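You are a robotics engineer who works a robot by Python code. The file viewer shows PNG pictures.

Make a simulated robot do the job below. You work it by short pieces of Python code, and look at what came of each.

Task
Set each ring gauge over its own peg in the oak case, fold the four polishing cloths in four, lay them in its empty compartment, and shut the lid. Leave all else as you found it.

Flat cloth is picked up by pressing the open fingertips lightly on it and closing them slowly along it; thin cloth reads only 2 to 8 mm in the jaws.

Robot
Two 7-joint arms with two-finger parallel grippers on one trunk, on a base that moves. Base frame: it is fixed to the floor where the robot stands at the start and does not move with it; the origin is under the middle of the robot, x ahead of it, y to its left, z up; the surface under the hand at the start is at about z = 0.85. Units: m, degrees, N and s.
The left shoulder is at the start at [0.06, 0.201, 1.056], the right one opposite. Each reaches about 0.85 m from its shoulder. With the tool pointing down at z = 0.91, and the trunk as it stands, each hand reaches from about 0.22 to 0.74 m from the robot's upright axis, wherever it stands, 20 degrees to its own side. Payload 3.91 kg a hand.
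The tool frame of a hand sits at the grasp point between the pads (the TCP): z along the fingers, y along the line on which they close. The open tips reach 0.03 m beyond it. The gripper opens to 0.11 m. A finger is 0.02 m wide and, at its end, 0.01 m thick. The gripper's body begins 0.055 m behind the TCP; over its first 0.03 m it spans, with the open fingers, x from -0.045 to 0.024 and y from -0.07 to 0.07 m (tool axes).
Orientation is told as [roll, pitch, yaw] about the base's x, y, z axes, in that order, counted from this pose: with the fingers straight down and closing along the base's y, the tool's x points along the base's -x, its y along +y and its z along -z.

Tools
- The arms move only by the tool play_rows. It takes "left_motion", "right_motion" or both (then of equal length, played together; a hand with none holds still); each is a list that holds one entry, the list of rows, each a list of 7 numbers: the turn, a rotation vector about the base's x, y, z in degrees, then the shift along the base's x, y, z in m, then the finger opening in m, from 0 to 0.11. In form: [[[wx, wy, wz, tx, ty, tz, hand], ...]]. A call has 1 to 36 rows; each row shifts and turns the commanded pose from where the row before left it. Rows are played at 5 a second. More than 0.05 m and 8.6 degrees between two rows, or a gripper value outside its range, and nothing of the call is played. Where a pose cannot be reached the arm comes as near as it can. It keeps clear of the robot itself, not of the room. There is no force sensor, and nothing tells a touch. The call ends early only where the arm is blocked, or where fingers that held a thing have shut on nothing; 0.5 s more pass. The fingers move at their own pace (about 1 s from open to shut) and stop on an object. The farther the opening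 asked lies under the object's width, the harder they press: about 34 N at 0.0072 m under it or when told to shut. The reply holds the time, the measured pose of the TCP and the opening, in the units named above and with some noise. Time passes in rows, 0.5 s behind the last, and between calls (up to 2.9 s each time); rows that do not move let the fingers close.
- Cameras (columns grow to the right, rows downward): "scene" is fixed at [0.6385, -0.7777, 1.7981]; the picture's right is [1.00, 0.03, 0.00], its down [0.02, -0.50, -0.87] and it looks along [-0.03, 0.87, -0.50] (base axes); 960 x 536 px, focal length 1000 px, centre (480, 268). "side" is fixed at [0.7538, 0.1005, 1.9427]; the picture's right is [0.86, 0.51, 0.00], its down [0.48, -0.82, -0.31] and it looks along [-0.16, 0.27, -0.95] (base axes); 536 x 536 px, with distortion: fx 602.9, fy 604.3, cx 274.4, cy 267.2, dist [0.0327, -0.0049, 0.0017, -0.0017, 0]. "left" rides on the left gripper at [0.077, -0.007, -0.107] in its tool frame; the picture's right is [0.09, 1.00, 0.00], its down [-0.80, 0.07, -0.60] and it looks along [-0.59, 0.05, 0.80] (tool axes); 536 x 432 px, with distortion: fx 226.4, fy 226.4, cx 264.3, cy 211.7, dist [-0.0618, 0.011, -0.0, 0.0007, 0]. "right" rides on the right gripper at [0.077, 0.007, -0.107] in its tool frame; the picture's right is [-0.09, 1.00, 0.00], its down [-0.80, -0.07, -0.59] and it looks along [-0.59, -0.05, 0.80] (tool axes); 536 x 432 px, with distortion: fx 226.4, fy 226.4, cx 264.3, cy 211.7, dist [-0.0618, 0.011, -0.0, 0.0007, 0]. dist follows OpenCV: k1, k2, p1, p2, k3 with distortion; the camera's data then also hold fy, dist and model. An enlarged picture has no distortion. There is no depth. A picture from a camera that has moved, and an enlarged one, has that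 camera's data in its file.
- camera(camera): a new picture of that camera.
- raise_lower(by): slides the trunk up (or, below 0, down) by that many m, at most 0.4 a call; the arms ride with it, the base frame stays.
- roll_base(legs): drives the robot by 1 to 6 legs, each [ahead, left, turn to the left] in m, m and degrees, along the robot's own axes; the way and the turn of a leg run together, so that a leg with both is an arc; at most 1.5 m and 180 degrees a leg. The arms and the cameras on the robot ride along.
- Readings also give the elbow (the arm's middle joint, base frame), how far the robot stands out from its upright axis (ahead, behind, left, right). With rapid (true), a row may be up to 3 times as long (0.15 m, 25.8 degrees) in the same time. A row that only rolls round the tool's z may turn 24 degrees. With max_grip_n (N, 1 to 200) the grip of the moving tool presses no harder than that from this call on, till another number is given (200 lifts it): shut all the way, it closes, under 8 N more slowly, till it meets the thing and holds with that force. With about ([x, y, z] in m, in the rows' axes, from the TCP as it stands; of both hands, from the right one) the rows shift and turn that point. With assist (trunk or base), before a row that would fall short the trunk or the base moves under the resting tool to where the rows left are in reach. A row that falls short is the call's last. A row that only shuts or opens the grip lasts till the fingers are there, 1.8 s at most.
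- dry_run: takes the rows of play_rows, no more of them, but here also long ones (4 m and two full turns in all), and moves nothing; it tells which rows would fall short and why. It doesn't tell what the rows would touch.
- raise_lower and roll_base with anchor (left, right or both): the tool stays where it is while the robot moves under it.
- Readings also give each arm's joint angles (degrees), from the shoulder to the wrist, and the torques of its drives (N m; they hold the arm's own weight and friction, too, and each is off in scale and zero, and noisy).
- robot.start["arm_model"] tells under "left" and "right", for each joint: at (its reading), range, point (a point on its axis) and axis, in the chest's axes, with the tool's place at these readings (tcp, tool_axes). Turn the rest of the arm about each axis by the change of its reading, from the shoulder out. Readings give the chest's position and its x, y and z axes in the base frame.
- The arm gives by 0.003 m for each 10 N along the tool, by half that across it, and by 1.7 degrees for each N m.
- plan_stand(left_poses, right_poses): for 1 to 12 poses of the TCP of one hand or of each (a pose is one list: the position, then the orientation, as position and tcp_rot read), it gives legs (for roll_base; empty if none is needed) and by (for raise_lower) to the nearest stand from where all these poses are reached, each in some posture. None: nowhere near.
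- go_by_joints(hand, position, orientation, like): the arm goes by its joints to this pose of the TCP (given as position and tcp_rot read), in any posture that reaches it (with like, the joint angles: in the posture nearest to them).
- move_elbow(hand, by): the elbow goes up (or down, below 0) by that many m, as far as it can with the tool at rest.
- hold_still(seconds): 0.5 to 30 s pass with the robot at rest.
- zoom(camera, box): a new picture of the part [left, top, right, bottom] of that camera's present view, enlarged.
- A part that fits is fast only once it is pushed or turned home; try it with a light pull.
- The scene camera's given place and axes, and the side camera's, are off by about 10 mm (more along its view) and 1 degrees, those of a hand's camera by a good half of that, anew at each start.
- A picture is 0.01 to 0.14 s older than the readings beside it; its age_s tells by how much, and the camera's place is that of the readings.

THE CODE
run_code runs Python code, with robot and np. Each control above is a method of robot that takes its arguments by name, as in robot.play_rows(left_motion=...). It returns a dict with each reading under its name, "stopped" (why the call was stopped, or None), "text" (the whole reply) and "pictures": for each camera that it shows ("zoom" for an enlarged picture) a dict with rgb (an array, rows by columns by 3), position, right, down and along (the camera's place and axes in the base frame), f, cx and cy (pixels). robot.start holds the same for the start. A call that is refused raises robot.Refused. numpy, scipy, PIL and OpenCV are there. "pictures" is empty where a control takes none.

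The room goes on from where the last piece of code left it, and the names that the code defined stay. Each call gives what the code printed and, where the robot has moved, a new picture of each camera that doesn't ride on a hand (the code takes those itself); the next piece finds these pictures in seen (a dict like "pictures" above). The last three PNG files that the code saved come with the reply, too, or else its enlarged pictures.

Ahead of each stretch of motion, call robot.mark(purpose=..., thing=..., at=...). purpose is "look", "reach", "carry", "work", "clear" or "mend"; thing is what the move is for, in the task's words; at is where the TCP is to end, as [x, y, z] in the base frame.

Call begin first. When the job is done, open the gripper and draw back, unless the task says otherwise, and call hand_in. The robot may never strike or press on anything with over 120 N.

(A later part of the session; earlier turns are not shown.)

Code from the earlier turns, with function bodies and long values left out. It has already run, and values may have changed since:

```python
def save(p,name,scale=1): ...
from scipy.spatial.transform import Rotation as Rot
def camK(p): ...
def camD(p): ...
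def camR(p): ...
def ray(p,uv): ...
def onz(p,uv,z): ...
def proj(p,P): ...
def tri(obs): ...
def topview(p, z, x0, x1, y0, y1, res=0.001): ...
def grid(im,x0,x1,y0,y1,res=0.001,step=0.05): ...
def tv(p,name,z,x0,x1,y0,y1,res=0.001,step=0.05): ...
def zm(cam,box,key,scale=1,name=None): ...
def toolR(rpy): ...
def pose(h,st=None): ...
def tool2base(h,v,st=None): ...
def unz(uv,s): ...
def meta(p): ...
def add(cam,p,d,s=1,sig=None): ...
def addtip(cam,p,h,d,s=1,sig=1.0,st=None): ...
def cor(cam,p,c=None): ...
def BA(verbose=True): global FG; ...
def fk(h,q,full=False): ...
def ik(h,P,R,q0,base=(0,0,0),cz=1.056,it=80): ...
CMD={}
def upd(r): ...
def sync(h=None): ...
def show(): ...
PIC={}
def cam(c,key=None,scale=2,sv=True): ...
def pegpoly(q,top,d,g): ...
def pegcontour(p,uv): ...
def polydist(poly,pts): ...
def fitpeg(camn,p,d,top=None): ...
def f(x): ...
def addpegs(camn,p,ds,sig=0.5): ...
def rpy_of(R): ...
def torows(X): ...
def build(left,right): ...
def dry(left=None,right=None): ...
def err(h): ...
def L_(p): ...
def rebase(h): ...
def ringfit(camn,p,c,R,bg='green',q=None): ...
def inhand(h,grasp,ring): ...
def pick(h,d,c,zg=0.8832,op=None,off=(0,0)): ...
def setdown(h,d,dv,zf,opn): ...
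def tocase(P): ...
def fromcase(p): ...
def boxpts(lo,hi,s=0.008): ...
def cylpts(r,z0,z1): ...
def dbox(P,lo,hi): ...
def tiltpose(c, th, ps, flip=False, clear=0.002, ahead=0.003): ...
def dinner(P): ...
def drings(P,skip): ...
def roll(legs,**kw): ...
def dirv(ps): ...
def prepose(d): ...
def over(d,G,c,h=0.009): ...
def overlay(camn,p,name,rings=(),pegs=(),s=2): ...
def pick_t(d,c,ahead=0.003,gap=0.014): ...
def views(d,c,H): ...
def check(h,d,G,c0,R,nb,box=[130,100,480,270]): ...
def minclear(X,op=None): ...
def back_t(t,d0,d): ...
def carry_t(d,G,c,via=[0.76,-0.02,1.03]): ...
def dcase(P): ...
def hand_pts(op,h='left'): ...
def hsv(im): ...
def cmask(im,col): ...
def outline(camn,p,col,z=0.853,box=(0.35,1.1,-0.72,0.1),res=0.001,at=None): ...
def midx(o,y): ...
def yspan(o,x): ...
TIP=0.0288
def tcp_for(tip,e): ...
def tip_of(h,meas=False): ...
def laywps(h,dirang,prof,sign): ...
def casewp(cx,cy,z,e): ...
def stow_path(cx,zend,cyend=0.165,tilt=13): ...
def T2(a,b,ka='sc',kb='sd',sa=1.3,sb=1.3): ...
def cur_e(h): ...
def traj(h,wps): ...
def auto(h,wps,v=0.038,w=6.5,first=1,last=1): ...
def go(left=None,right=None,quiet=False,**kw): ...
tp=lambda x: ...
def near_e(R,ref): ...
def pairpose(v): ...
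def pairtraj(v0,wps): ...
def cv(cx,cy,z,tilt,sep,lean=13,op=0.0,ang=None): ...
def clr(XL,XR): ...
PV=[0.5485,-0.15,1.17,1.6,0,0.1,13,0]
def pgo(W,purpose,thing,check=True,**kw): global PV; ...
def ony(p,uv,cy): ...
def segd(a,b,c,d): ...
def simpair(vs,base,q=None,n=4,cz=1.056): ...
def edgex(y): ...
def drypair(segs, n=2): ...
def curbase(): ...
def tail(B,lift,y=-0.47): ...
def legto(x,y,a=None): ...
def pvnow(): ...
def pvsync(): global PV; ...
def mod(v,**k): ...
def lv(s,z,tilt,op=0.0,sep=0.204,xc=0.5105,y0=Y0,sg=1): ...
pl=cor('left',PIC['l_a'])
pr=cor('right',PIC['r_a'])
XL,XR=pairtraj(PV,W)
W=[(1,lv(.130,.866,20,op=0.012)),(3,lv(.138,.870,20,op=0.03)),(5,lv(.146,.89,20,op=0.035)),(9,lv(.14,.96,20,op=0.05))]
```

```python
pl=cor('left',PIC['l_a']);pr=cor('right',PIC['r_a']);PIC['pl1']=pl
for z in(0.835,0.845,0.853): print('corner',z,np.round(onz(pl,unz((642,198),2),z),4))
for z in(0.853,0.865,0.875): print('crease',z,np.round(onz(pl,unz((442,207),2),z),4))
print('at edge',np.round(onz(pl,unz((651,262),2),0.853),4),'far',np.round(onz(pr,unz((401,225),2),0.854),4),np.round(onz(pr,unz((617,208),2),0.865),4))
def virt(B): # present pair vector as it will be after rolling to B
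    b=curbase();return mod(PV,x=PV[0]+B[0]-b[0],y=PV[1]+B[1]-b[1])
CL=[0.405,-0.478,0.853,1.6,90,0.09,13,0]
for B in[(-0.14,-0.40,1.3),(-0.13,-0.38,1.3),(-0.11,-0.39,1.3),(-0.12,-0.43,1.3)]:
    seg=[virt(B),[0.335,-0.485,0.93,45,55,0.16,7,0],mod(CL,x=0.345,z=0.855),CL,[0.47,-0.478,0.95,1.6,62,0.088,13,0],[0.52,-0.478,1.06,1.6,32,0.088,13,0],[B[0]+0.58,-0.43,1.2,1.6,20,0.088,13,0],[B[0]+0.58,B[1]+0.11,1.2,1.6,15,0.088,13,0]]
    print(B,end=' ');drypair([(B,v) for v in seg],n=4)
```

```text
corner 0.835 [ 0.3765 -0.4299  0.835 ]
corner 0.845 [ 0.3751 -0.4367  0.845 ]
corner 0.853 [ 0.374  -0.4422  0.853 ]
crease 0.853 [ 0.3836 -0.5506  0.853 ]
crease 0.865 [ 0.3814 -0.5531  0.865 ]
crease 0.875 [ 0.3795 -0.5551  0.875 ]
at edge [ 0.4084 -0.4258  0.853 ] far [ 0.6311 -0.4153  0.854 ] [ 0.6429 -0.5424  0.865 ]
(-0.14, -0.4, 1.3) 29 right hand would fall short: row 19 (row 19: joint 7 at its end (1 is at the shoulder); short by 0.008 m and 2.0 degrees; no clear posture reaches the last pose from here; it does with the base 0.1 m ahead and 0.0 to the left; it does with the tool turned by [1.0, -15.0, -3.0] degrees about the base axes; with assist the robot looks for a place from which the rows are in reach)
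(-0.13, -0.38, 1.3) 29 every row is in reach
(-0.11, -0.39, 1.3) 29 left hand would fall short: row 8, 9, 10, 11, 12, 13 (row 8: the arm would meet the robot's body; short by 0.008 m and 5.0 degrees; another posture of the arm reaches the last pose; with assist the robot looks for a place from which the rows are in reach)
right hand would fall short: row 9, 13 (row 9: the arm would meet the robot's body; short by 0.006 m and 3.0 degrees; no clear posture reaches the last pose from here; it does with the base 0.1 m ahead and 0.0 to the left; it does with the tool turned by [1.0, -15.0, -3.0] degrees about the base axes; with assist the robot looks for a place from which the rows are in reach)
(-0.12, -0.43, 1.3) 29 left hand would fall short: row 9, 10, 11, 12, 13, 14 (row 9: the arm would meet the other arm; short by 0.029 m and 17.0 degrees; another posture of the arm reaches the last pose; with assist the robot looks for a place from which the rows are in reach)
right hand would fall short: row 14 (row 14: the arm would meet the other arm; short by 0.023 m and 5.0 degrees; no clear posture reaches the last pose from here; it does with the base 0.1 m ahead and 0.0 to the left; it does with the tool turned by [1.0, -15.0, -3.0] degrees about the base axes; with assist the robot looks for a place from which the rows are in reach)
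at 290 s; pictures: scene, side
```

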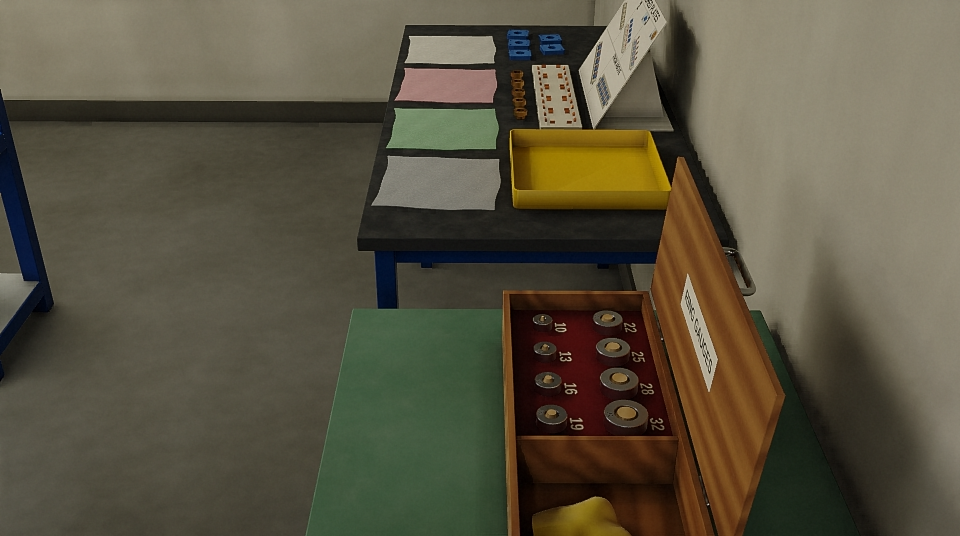

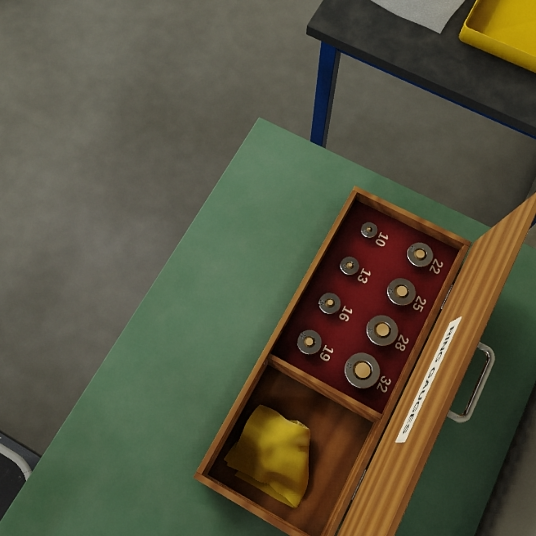

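```python
def drypair(segs,n=2):
    bx,by,ba=curbase();rows={'left':[],'right':[]};last={h:(CMD[h][0].copy(),CMD[h][1].copy()) for h in rows};prev=None
    for B,v in segs:
        v=np.array(v,float)
        steps=[v] if prev is None or prev[0]!=B else [prev[1]+(v-prev[1])*s for s in np.linspace(0,1,n+1)[1:]]
        Rz=Rot.from_euler('z',ba-B[2],degrees=True).as_matrix()
        for w in steps:
            for h in rows:
                P,R=pairpose(w)[h];P=Rz@(P-[B[0],B[1],0])+[bx,by,0];R=Rz@R
                rows[h].append(L_(np.r_[np.degrees(Rot.from_matrix(R@last[h][1].T).as_rotvec()),P-last[h][0]])+[0.03]);last[h]=(P,R)
        prev=(B,v)
    t=robot.dry_run(left_motion=[rows['left']],right_motion=[rows['right']])['text']
    import re
    return ' | '.join(re.sub(r'\(1 is at the shoulder\)','',l).split('degrees')[0].replace('hand would fall short','') for l in t.split('\n'))
CL=[0.405,-0.49,0.853,1.6,90,0.088,13,0]
for bx in(-0.13,-0.15,-0.17,-0.19):
  for by in(-0.33,-0.36,-0.39,-0.42):
    B=(bx,by,1.3)
    seg=[virt(B),[0.335,-0.49,0.93,45,55,0.16,7,0],mod(CL,x=0.345,z=0.855),CL,[0.46,-0.49,0.95,1.6,62,0.088,13,0],[bx+0.63,-0.49,1.06,1.6,32,0.088,13,0],[bx+0.55,by-0.05,1.2,1.6,20,0.088,13,0],[bx+0.53,by+0.11,1.2,1.6,15,0.088,13,0]]
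    print(B,drypair([(B,v) for v in seg],n=5))
```

```text
(-0.13, -0.33, 1.3) every row is in reach
(-0.13, -0.36, 1.3) every row is in reach
(-0.13, -0.39, 1.3) every row is in reach
(-0.13, -0.42, 1.3) every row is in reach
(-0.15, -0.33, 1.3) every row is in reach
(-0.15, -0.36, 1.3) every row is in reach
(-0.15, -0.39, 1.3) every row is in reach
(-0.15, -0.42, 1.3) right : row 24 (row 24: joint 7 at its end ; short by 0.02 m and 5.0 
(-0.17, -0.33, 1.3) every row is in reach
(-0.17, -0.36, 1.3) every row is in reach
(-0.17, -0.39, 1.3) every row is in reach
(-0.17, -0.42, 1.3) every row is in reach
(-0.19, -0.33, 1.3) every row is in reach
(-0.19, -0.36, 1.3) every row is in reach
(-0.19, -0.39, 1.3) every row is in reach
(-0.19, -0.42, 1.3) every row is in reach
at 290 s; pictures: scene, side
```

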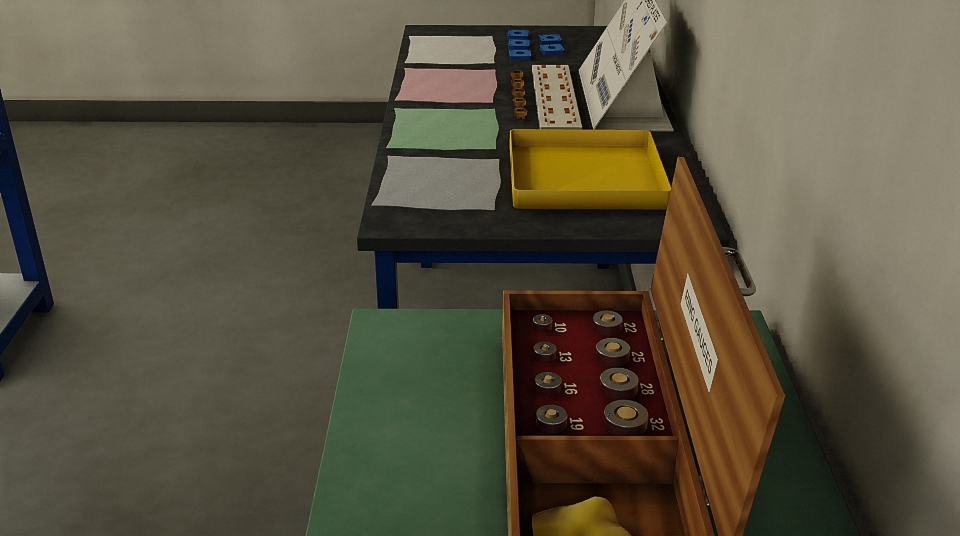

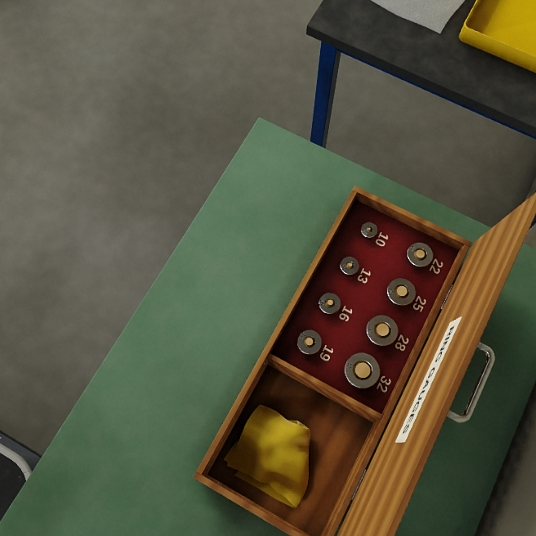

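```python
robot.mark(purpose='reach',thing='pink polishing cloth',at=[0.42,-0.455,0.987])
roll([legto(-0.16,-0.36)]);pvsync()
W=[(9,[0.32,-0.475,0.935,46,55,0.16,7,0.07]),(19,mod(CL,x=0.345,z=0.852,op=0.08))]
XL,XR=pairtraj(PV,W)
for X in(XL,XR): a=np.array(torows(X));print(np.linalg.norm(a[:,:3],axis=1).max(),np.linalg.norm(a[:,3:6],axis=1).max())
def bench_clear(X):
    out=[]
    for x in X:
        A=np.concatenate(list(hand_pts(x[6]).values()));P=x[:3]+A@toolR(x[3:6]).T
        Q=P.copy();Q[:,0]-=edgex(P[:,1])+0.001
        out.append(dbox(Q,[0,-0.69,0.82],[0.7,0.55,0.851]).min())
    return np.round(np.array(out)*1000).astype(int)
print(bench_clear(XL),bench_clear(XR));dry(XL,XR)
```

```text
left [0.2229, -0.4623, 0.9869] [20.3, 0.3, 1.5] 0.0498 q [-84.9, 76.0, -66.9, 75.9, 31.1, 85.8, 23.1] tq [-3.64, -16.15, -5.26, -3.15, -0.42, 0.29, 0.05]
right [0.427, -0.4568, 0.9854] [-20.2, -0.4, -178.5] 0.0498 q [4.8, 46.6, 20.8, 69.2, -16.1, 67.1, -163.7] tq [-6.35, -18.21, 4.03, -4.47, 0.5, -0.15, -0.01]
base [-0.1597, -0.3555, 1.2] chest [-0.1546, -0.3588, 1.056] t 292.1 stopped None
PV [ 0.325 -0.45   0.959 91.53  20.     0.204  0.     0.05 ]
8.339172454479748 0.016949405497470333
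7.382784705213488 0.016446652993904593
[204 204 203 201 199 194 188 182 174 167 157 145 131 117 104  93  82  73  68  66] [95 94 91 86 80 74 69 67 66 66 67 67 67 67 68 68 68 67 67 66]
every row is in reach
at 292 s; pictures: scene, side
```

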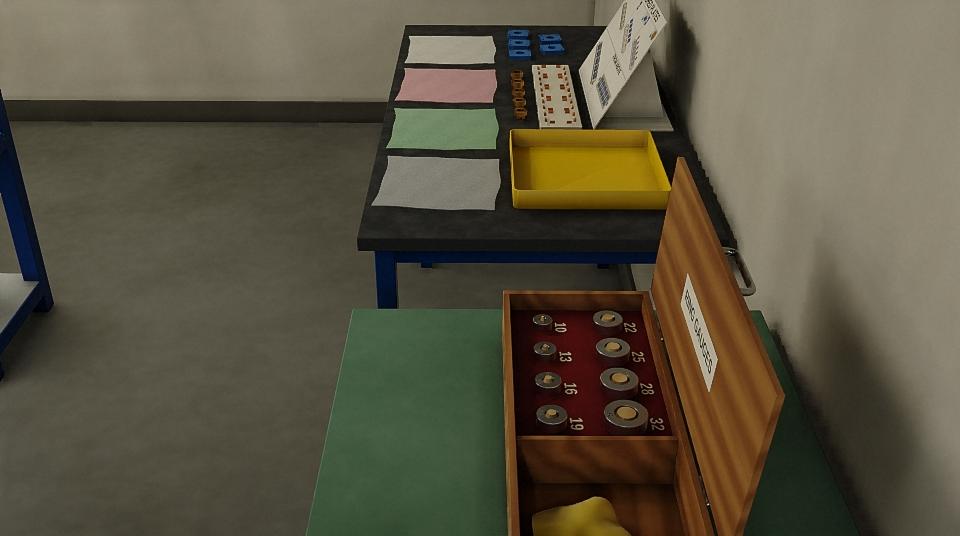

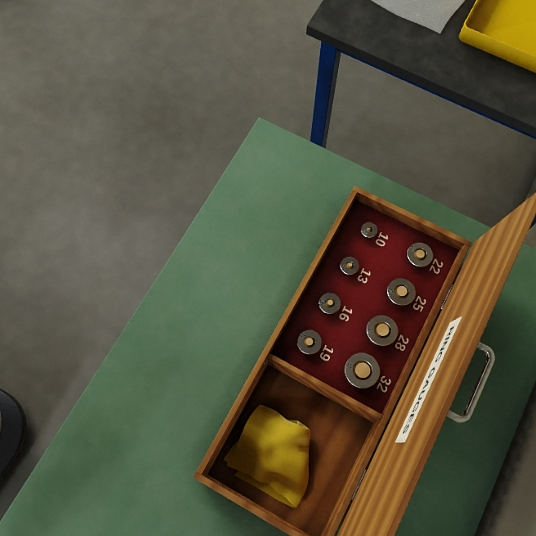

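```python
pgo(W,'reach','pink polishing cloth',check=False)
cam('left','l_a');cam('right','r_a')
```

```text
left at [0.3139, -0.439, 0.8525] [89.9, 0.1, -101.6] open 0.0798 err mm [-1.6  1.3  0.5] q [-75.5, 96.9, -33.0, 108.1, -128.6, 70.2, 109.5]
right at [0.3166, -0.5408, 0.8533] [-89.9, 0.1, 104.4] open 0.0798 err mm [-1.8  0.4  1.3] q [74.7, 88.6, 43.9, 126.5, -53.9, -55.1, -157.6]
at 299 s; pictures: scene, side, l_a.png, r_a.png
```

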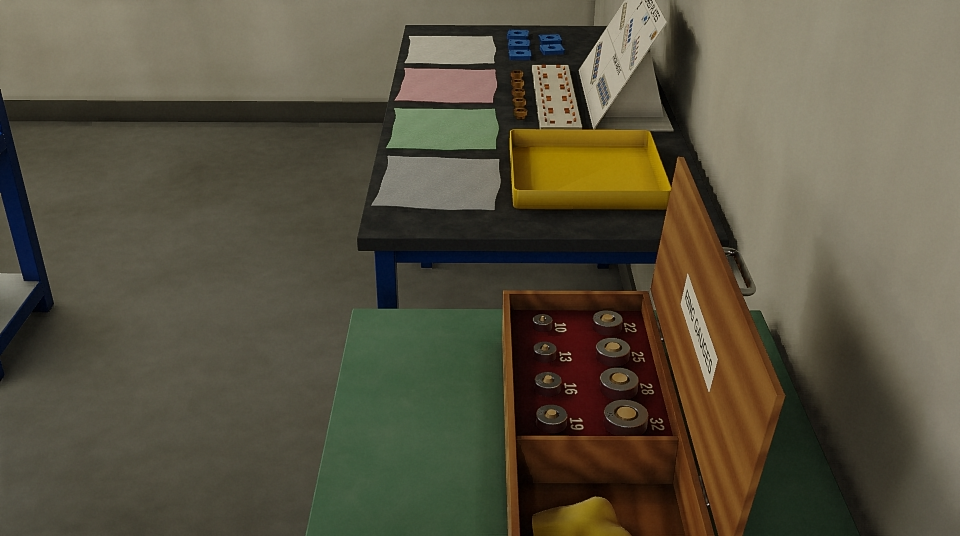

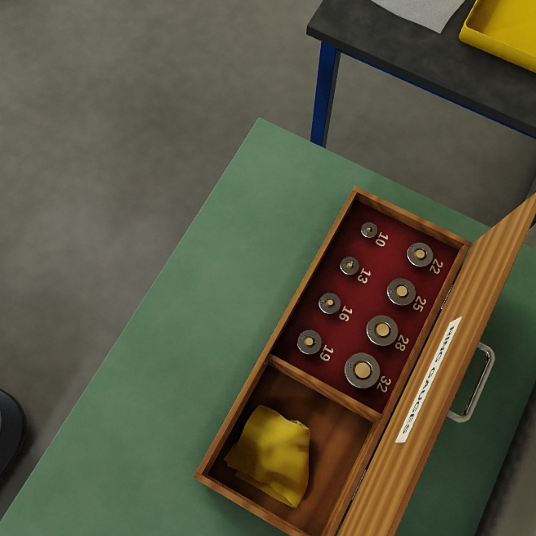

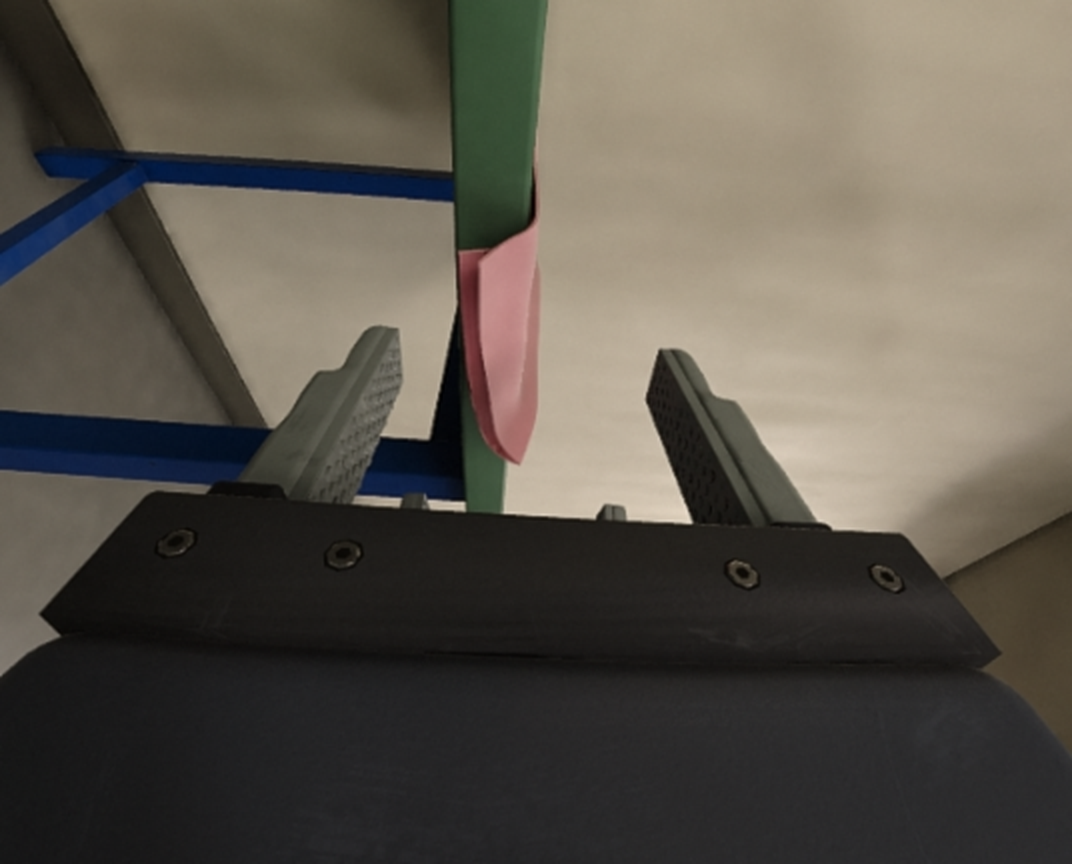

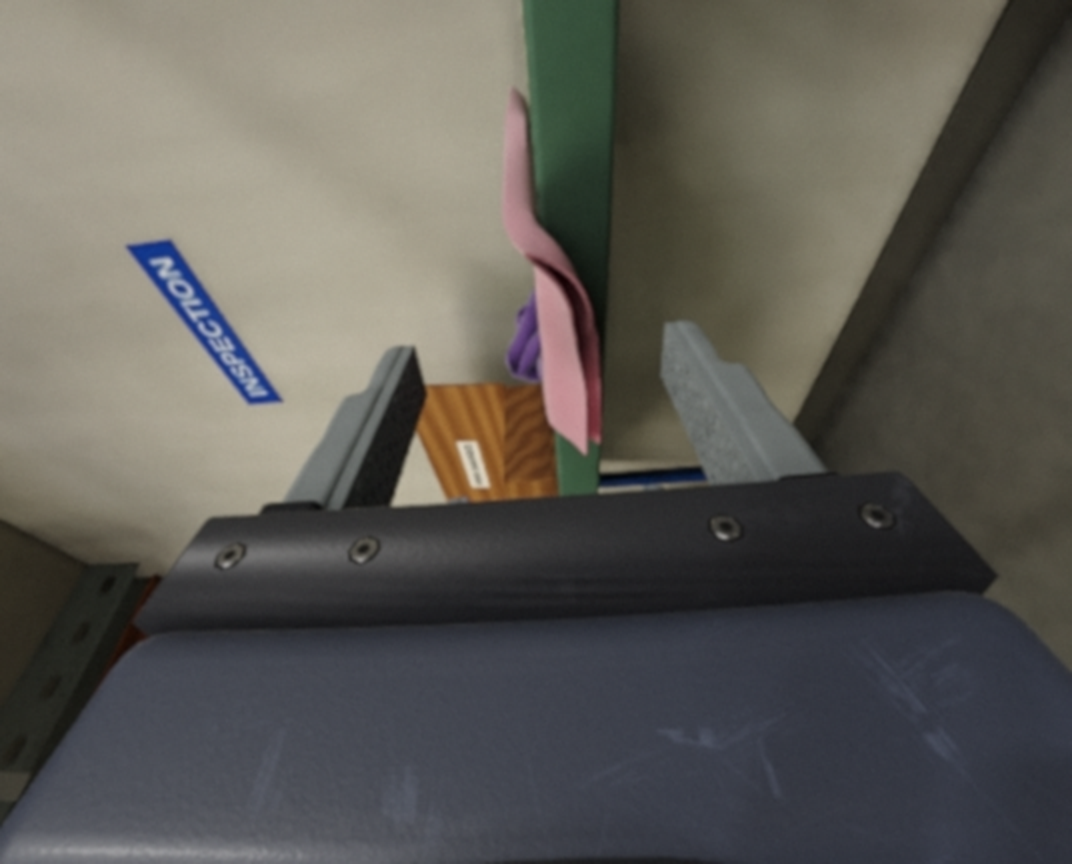

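```python
def LR(a,b,kl='l_a',kr='r_a',s=2):
    X,r=tri([(cor('left',PIC[kl]),unz(a,s)),(cor('right',PIC[kr]),unz(b,s))]);print(np.round(X,4),r);return X
c1=LR((479,262),(586,454));c2=LR((459,252),(600,440));c3=LR((520,464),(530,262))
print(edgex(-0.43),edgex(-0.55))
CL=[0.4035,-0.49,0.852,1.6,90,0.088,13,0.08]
XL,XR=pairtraj(PV,[(5,CL)]);print(bench_clear(XL),bench_clear(XR))
for h in('left','right'):
    P,R=pairpose(CL)[h];print(h,np.round(P+TIP*R[:,2],4))
```

```text
[ 0.3797 -0.428   0.8333] [[2.2, 0.0], [1.4, -0.0]]
[ 0.3879 -0.429   0.8248] [[1.6, -0.0], [1.0, 0.0]]
[ 0.3828 -0.5479  0.8553] [[0.5, 0.0], [0.7, -0.1]]
0.41026 0.41368000000000005
[66 58 44 27 15 11] [66 58 44 28 15 11]
left [ 0.4023 -0.446   0.852 ]
right [ 0.4047 -0.534   0.852 ]
at 299 s; pictures: none, as the robot has not moved
```

```python
CL=[0.405,-0.489,0.852,1.6,90,0.09,13,0.08]
pgo([(5,CL)],'reach','pink polishing cloth',check=False)
cam('left','l_b')
pgo([(6,mod(CL,op=0.0)),(7,mod(CL,op=0.0))],'work','pink polishing cloth',check=False)
cam('left','l_a');cam('right','r_a')
```

```text
left at [0.3743, -0.4371, 0.8526] [89.9, 0.1, -101.6] open 0.0798 err mm [-1.2  1.2  0.6] q [-68.3, 97.1, -38.2, 100.3, -134.9, 65.9, 108.7]
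right at [0.3769, -0.5402, 0.8531] [-89.9, 0.1, 104.5] open 0.0798 err mm [-1.5  1.   1.1] q [67.7, 88.2, 49.0, 117.4, -48.4, -51.1, -154.8]
left at [0.3732, -0.4373, 0.853] [89.9, 0.0, -101.6] open 0.0027 err mm [-2.3  1.   1. ] q [-68.4, 97.0, -38.0, 100.5, -134.8, 66.0, 108.7]
right at [0.3767, -0.5407, 0.8532] [-89.8, -0.1, 104.5] open 0.0027 err mm [-1.7  0.5  1.2] q [67.8, 88.0, 49.0, 117.5, -48.3, -51.0, -154.5]
at 303 s; pictures: scene, side, l_b.png, l_a.png, r_a.png
```

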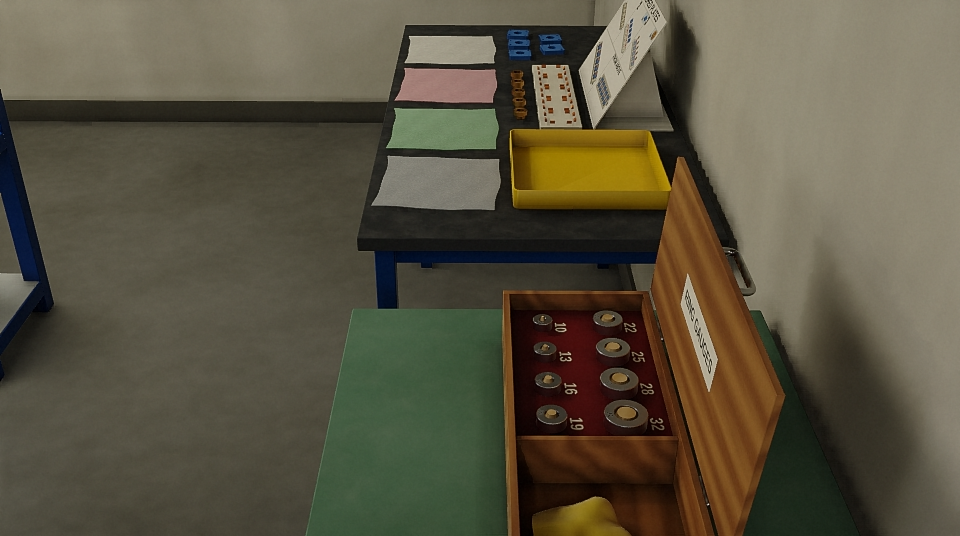

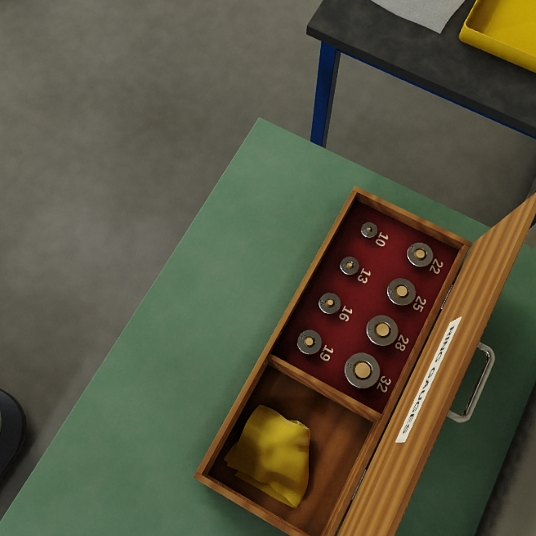

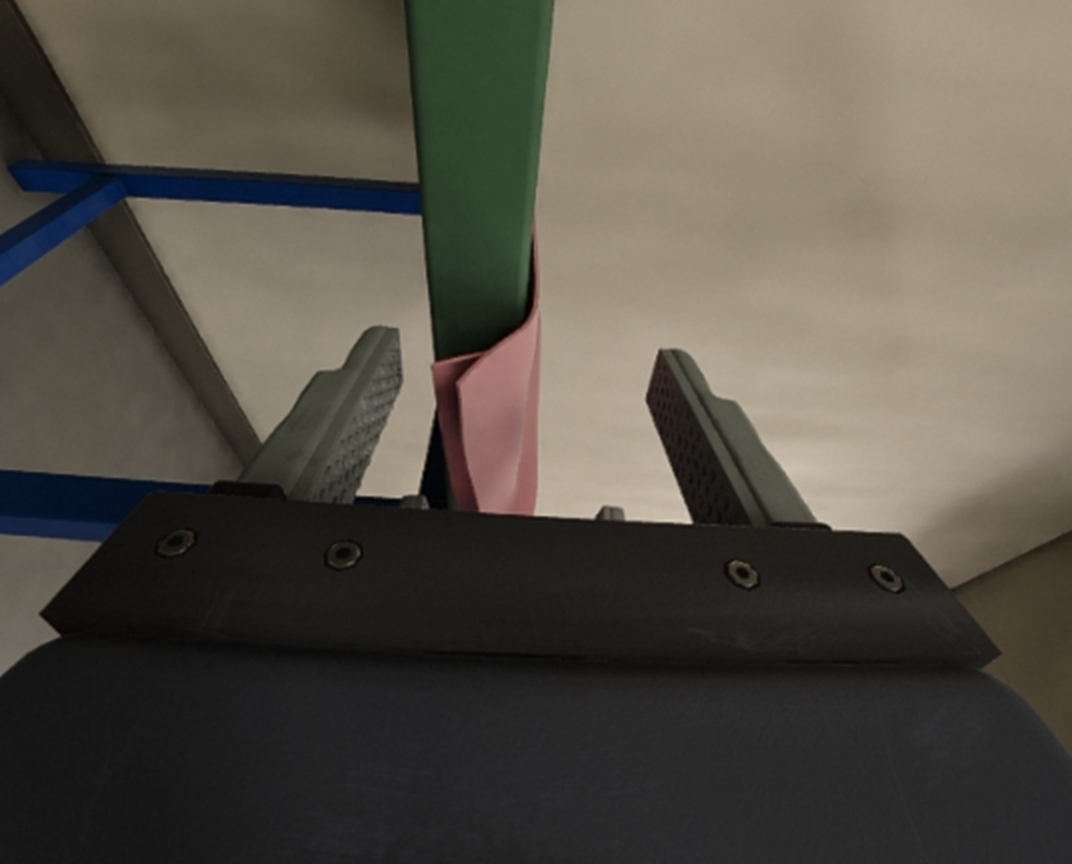

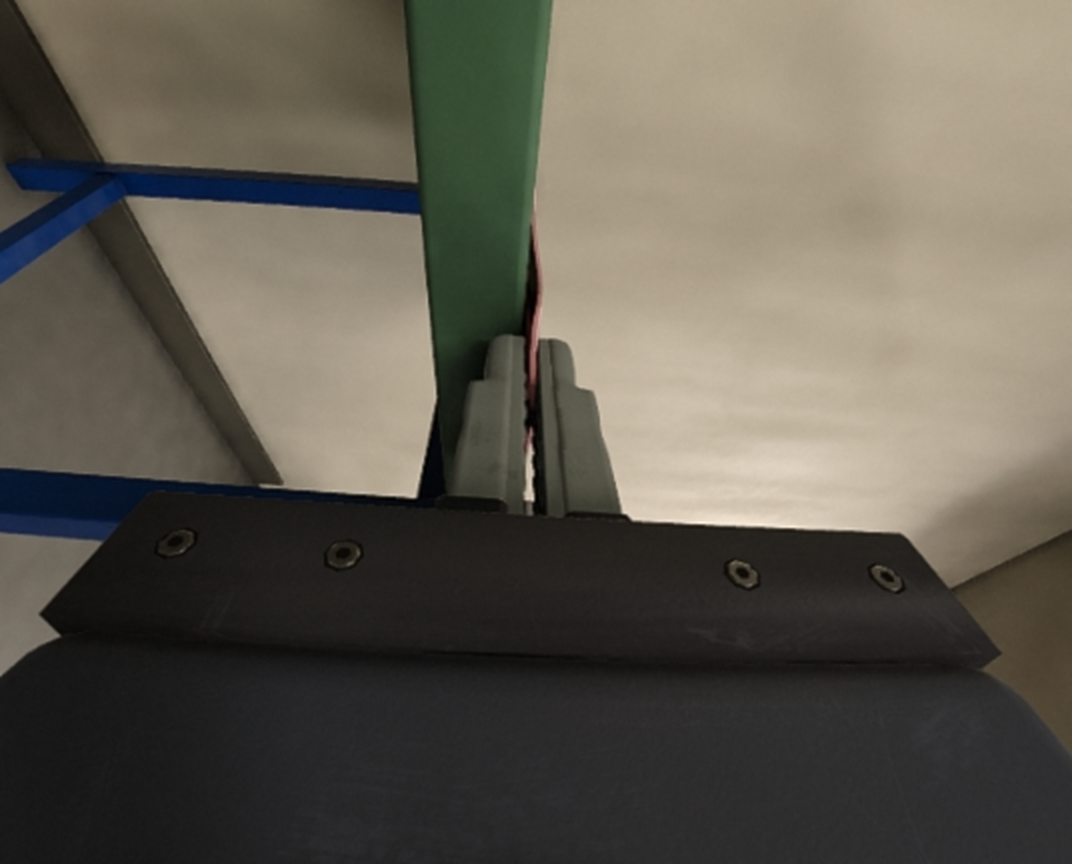

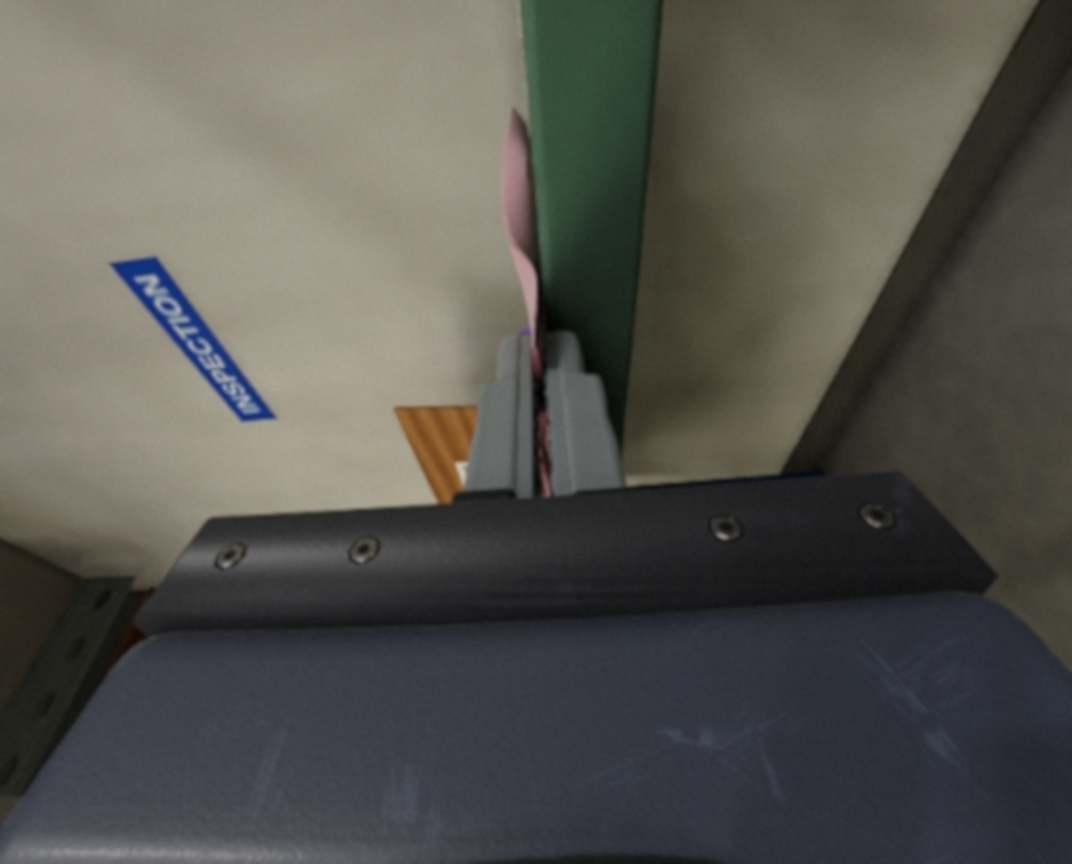

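```python
bx,by,_=curbase();s_=0.083
W=[(3,[0.412,-0.489,0.885,1.6,82,0.086,13,0]),(7,[0.455,-0.489,0.955,1.6,60,s_,13,0]),(12,[0.47,-0.485,1.07,1.6,32,s_,13,0]),(17,[0.41,by-0.03,1.185,1.6,19,s_,13,0]),(23,[bx+0.5475,by+0.15,1.205,1.6,15,0.087,13,0])]
XL,XR=pairtraj(PV,W)
print(bench_clear(XL),bench_clear(XR));dry(XL,XR)
```

```text
[  6   5   9  23  38  55  74  93 115 138 163 187 211 238 267 294 316 329 335 340 344 347 349 350] [  6   5   9  23  38  55  74  93 115 138 163 187 211 238 267 294 316 329 335 340 344 347 350 350]
every row is in reach
at 303 s; pictures: scene, side
```

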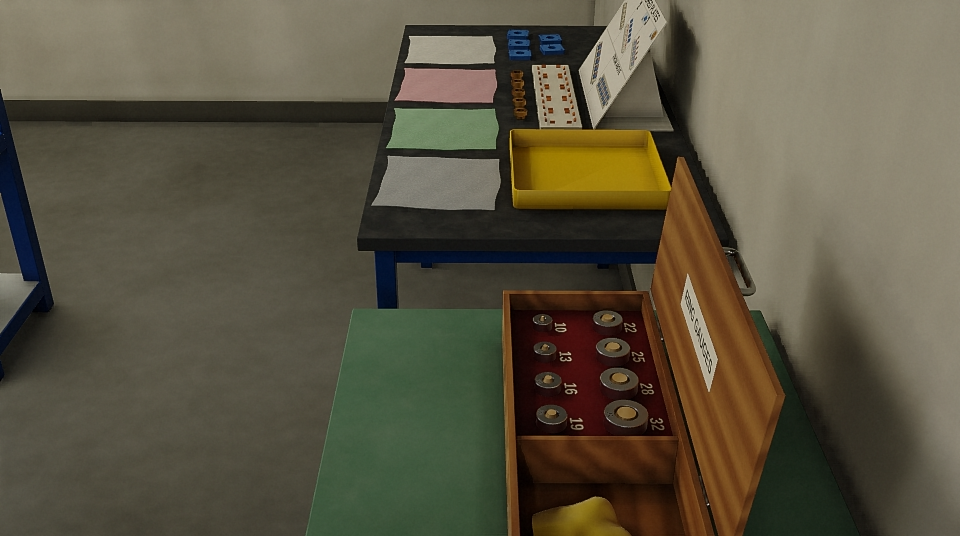

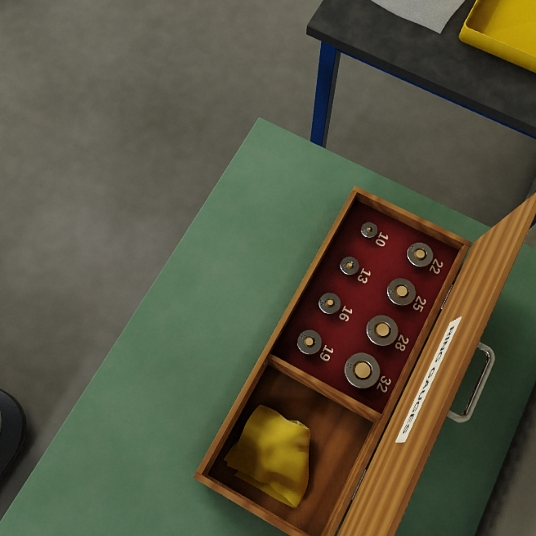

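```python
W[0]=(3,[0.404,-0.489,0.885,1.6,82,0.086,13,0]);W[1]=(7,[0.445,-0.489,0.955,1.6,60,s_,13,0])
XL,XR=pairtraj(PV,W);dry(XL,XR)
pgo(W,'carry','pink polishing cloth',check=False)
cam('left','l_a');cam('right','r_a')
```

```text
every row is in reach
left at [0.3771, -0.1541, 1.233] [15.4, -12.7, -91.8] open 0.0027 err mm [-2.   1.5  0.9] q [-49.3, 36.8, -76.3, 59.2, -145.9, -91.0, 74.1]
right at [0.3804, -0.2553, 1.2336] [-15.0, -12.4, 95.2] open 0.0027 err mm [-1.5  0.3  1.5] q [-54.4, 51.9, -48.7, 36.7, 24.7, 90.7, -68.7]
at 310 s; pictures: scene, side, l_a.png, r_a.png
```

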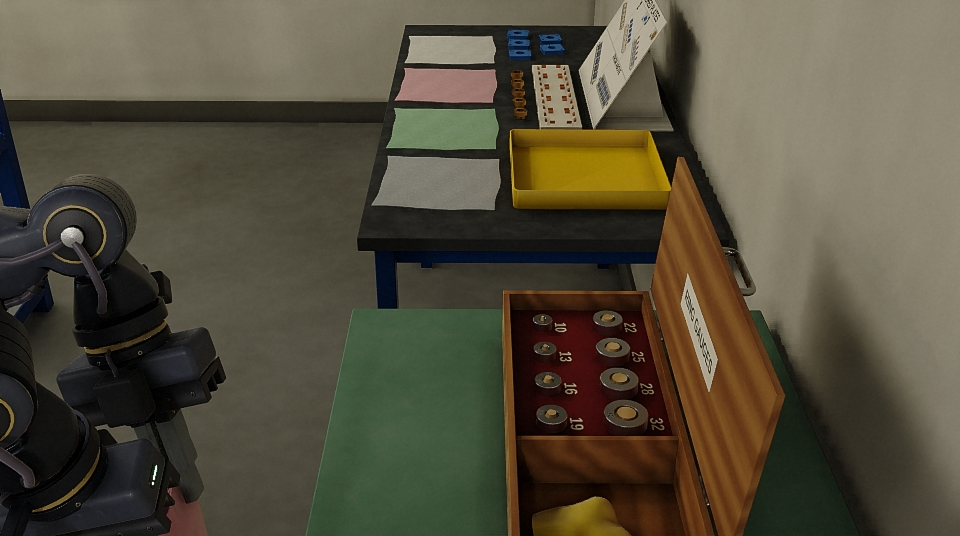

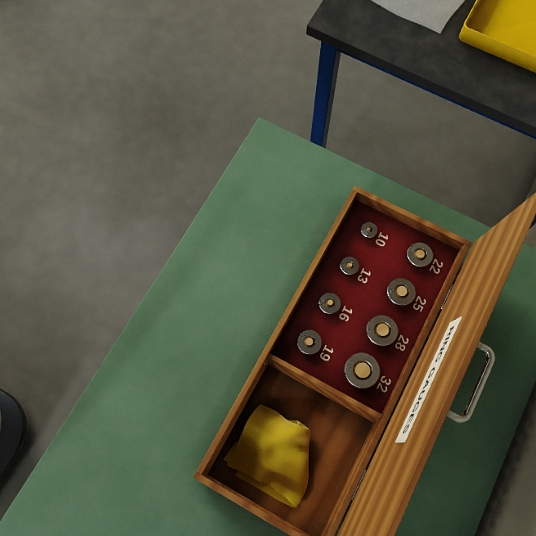

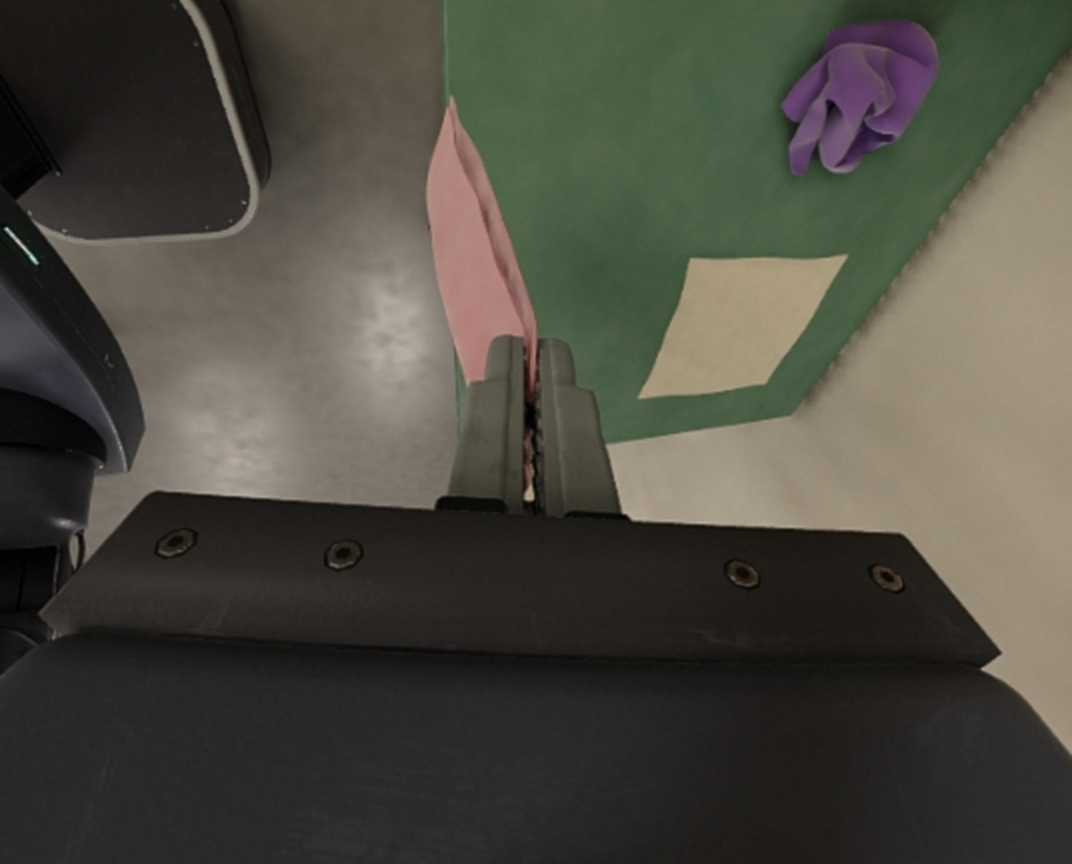

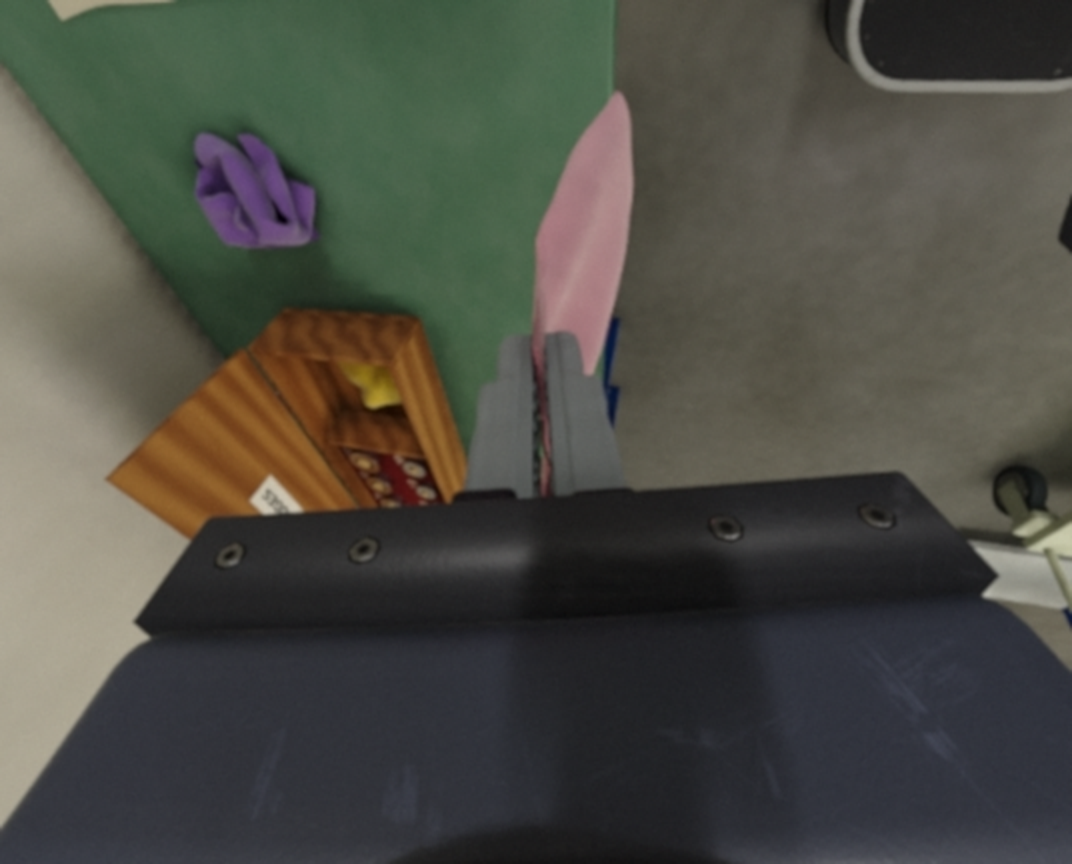

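```python
PIC['pu_l1']=cor('left',PIC['l_a']);PIC['pu_r1']=cor('right',PIC['r_a'])
sp=0.089
for B in[(0.16,0.0,1.2),(0.15,0.03,1.2)]:
    seg=[virt(B),cv(0.06,0.125,1.125,15,sp),cv(0.12,0.125,1.06,15,sp),cv(0.19,0.125,1.0,18,sp),cv(0.12,0.125,0.96,25,sp),cv(0.075,0.125,0.915,20,sp),cv(0.05,0.12,1.03,15,0.14)]
    print(drypair([(B,v) for v in seg],n=4))
```

```text
every row is in reach
every row is in reach
at 310 s; pictures: scene, side
```

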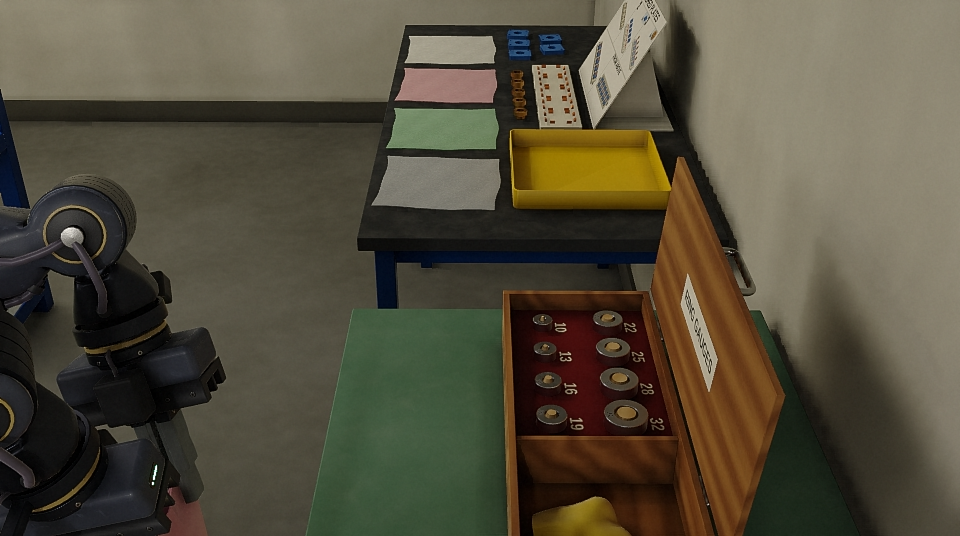

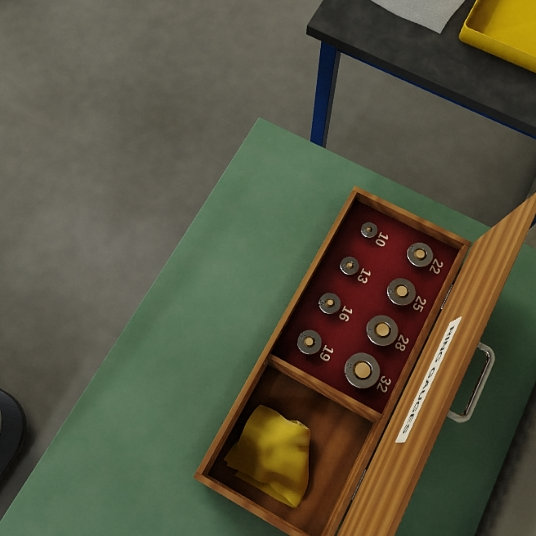

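```python
robot.mark(purpose='carry',thing='pink polishing cloth',at=[0.695,0.10,1.233])
roll([legto(0.155,-0.003)]);pvsync();print(tocase(np.array(PV[:3])))
zm('scene',[440,300,800,536],'sc',1.3)
zm('side',[170,330,400,536],'sd',1.3)
cam('left','l_a')
```

```text
left [0.6918, 0.204, 1.2327] [15.3, -12.8, -91.8] 0.0027 q [-49.3, 36.8, -76.3, 59.2, -145.9, -91.0, 74.1] tq [-4.43, -8.69, -1.73, -5.87, 0.38, 0.14, 0.0]
right [0.6953, 0.1029, 1.2333] [-15.0, -12.3, 95.3] 0.0027 q [-54.4, 52.0, -48.7, 36.6, 24.7, 90.8, -68.7] tq [-4.49, -15.14, -0.7, -6.08, 0.19, -0.23, 0.02]
base [0.1592, 0.0011, 1.5] chest [0.1593, 0.0009, 1.0556] t 312.8 stopped None
PV [ 0.701  0.154  1.206  1.932 15.     0.088 13.     0.   ]
[0.0538 0.1272 1.2059]
at 315 s; pictures: scene, side, sc.png, sd.png, l_a.png
```

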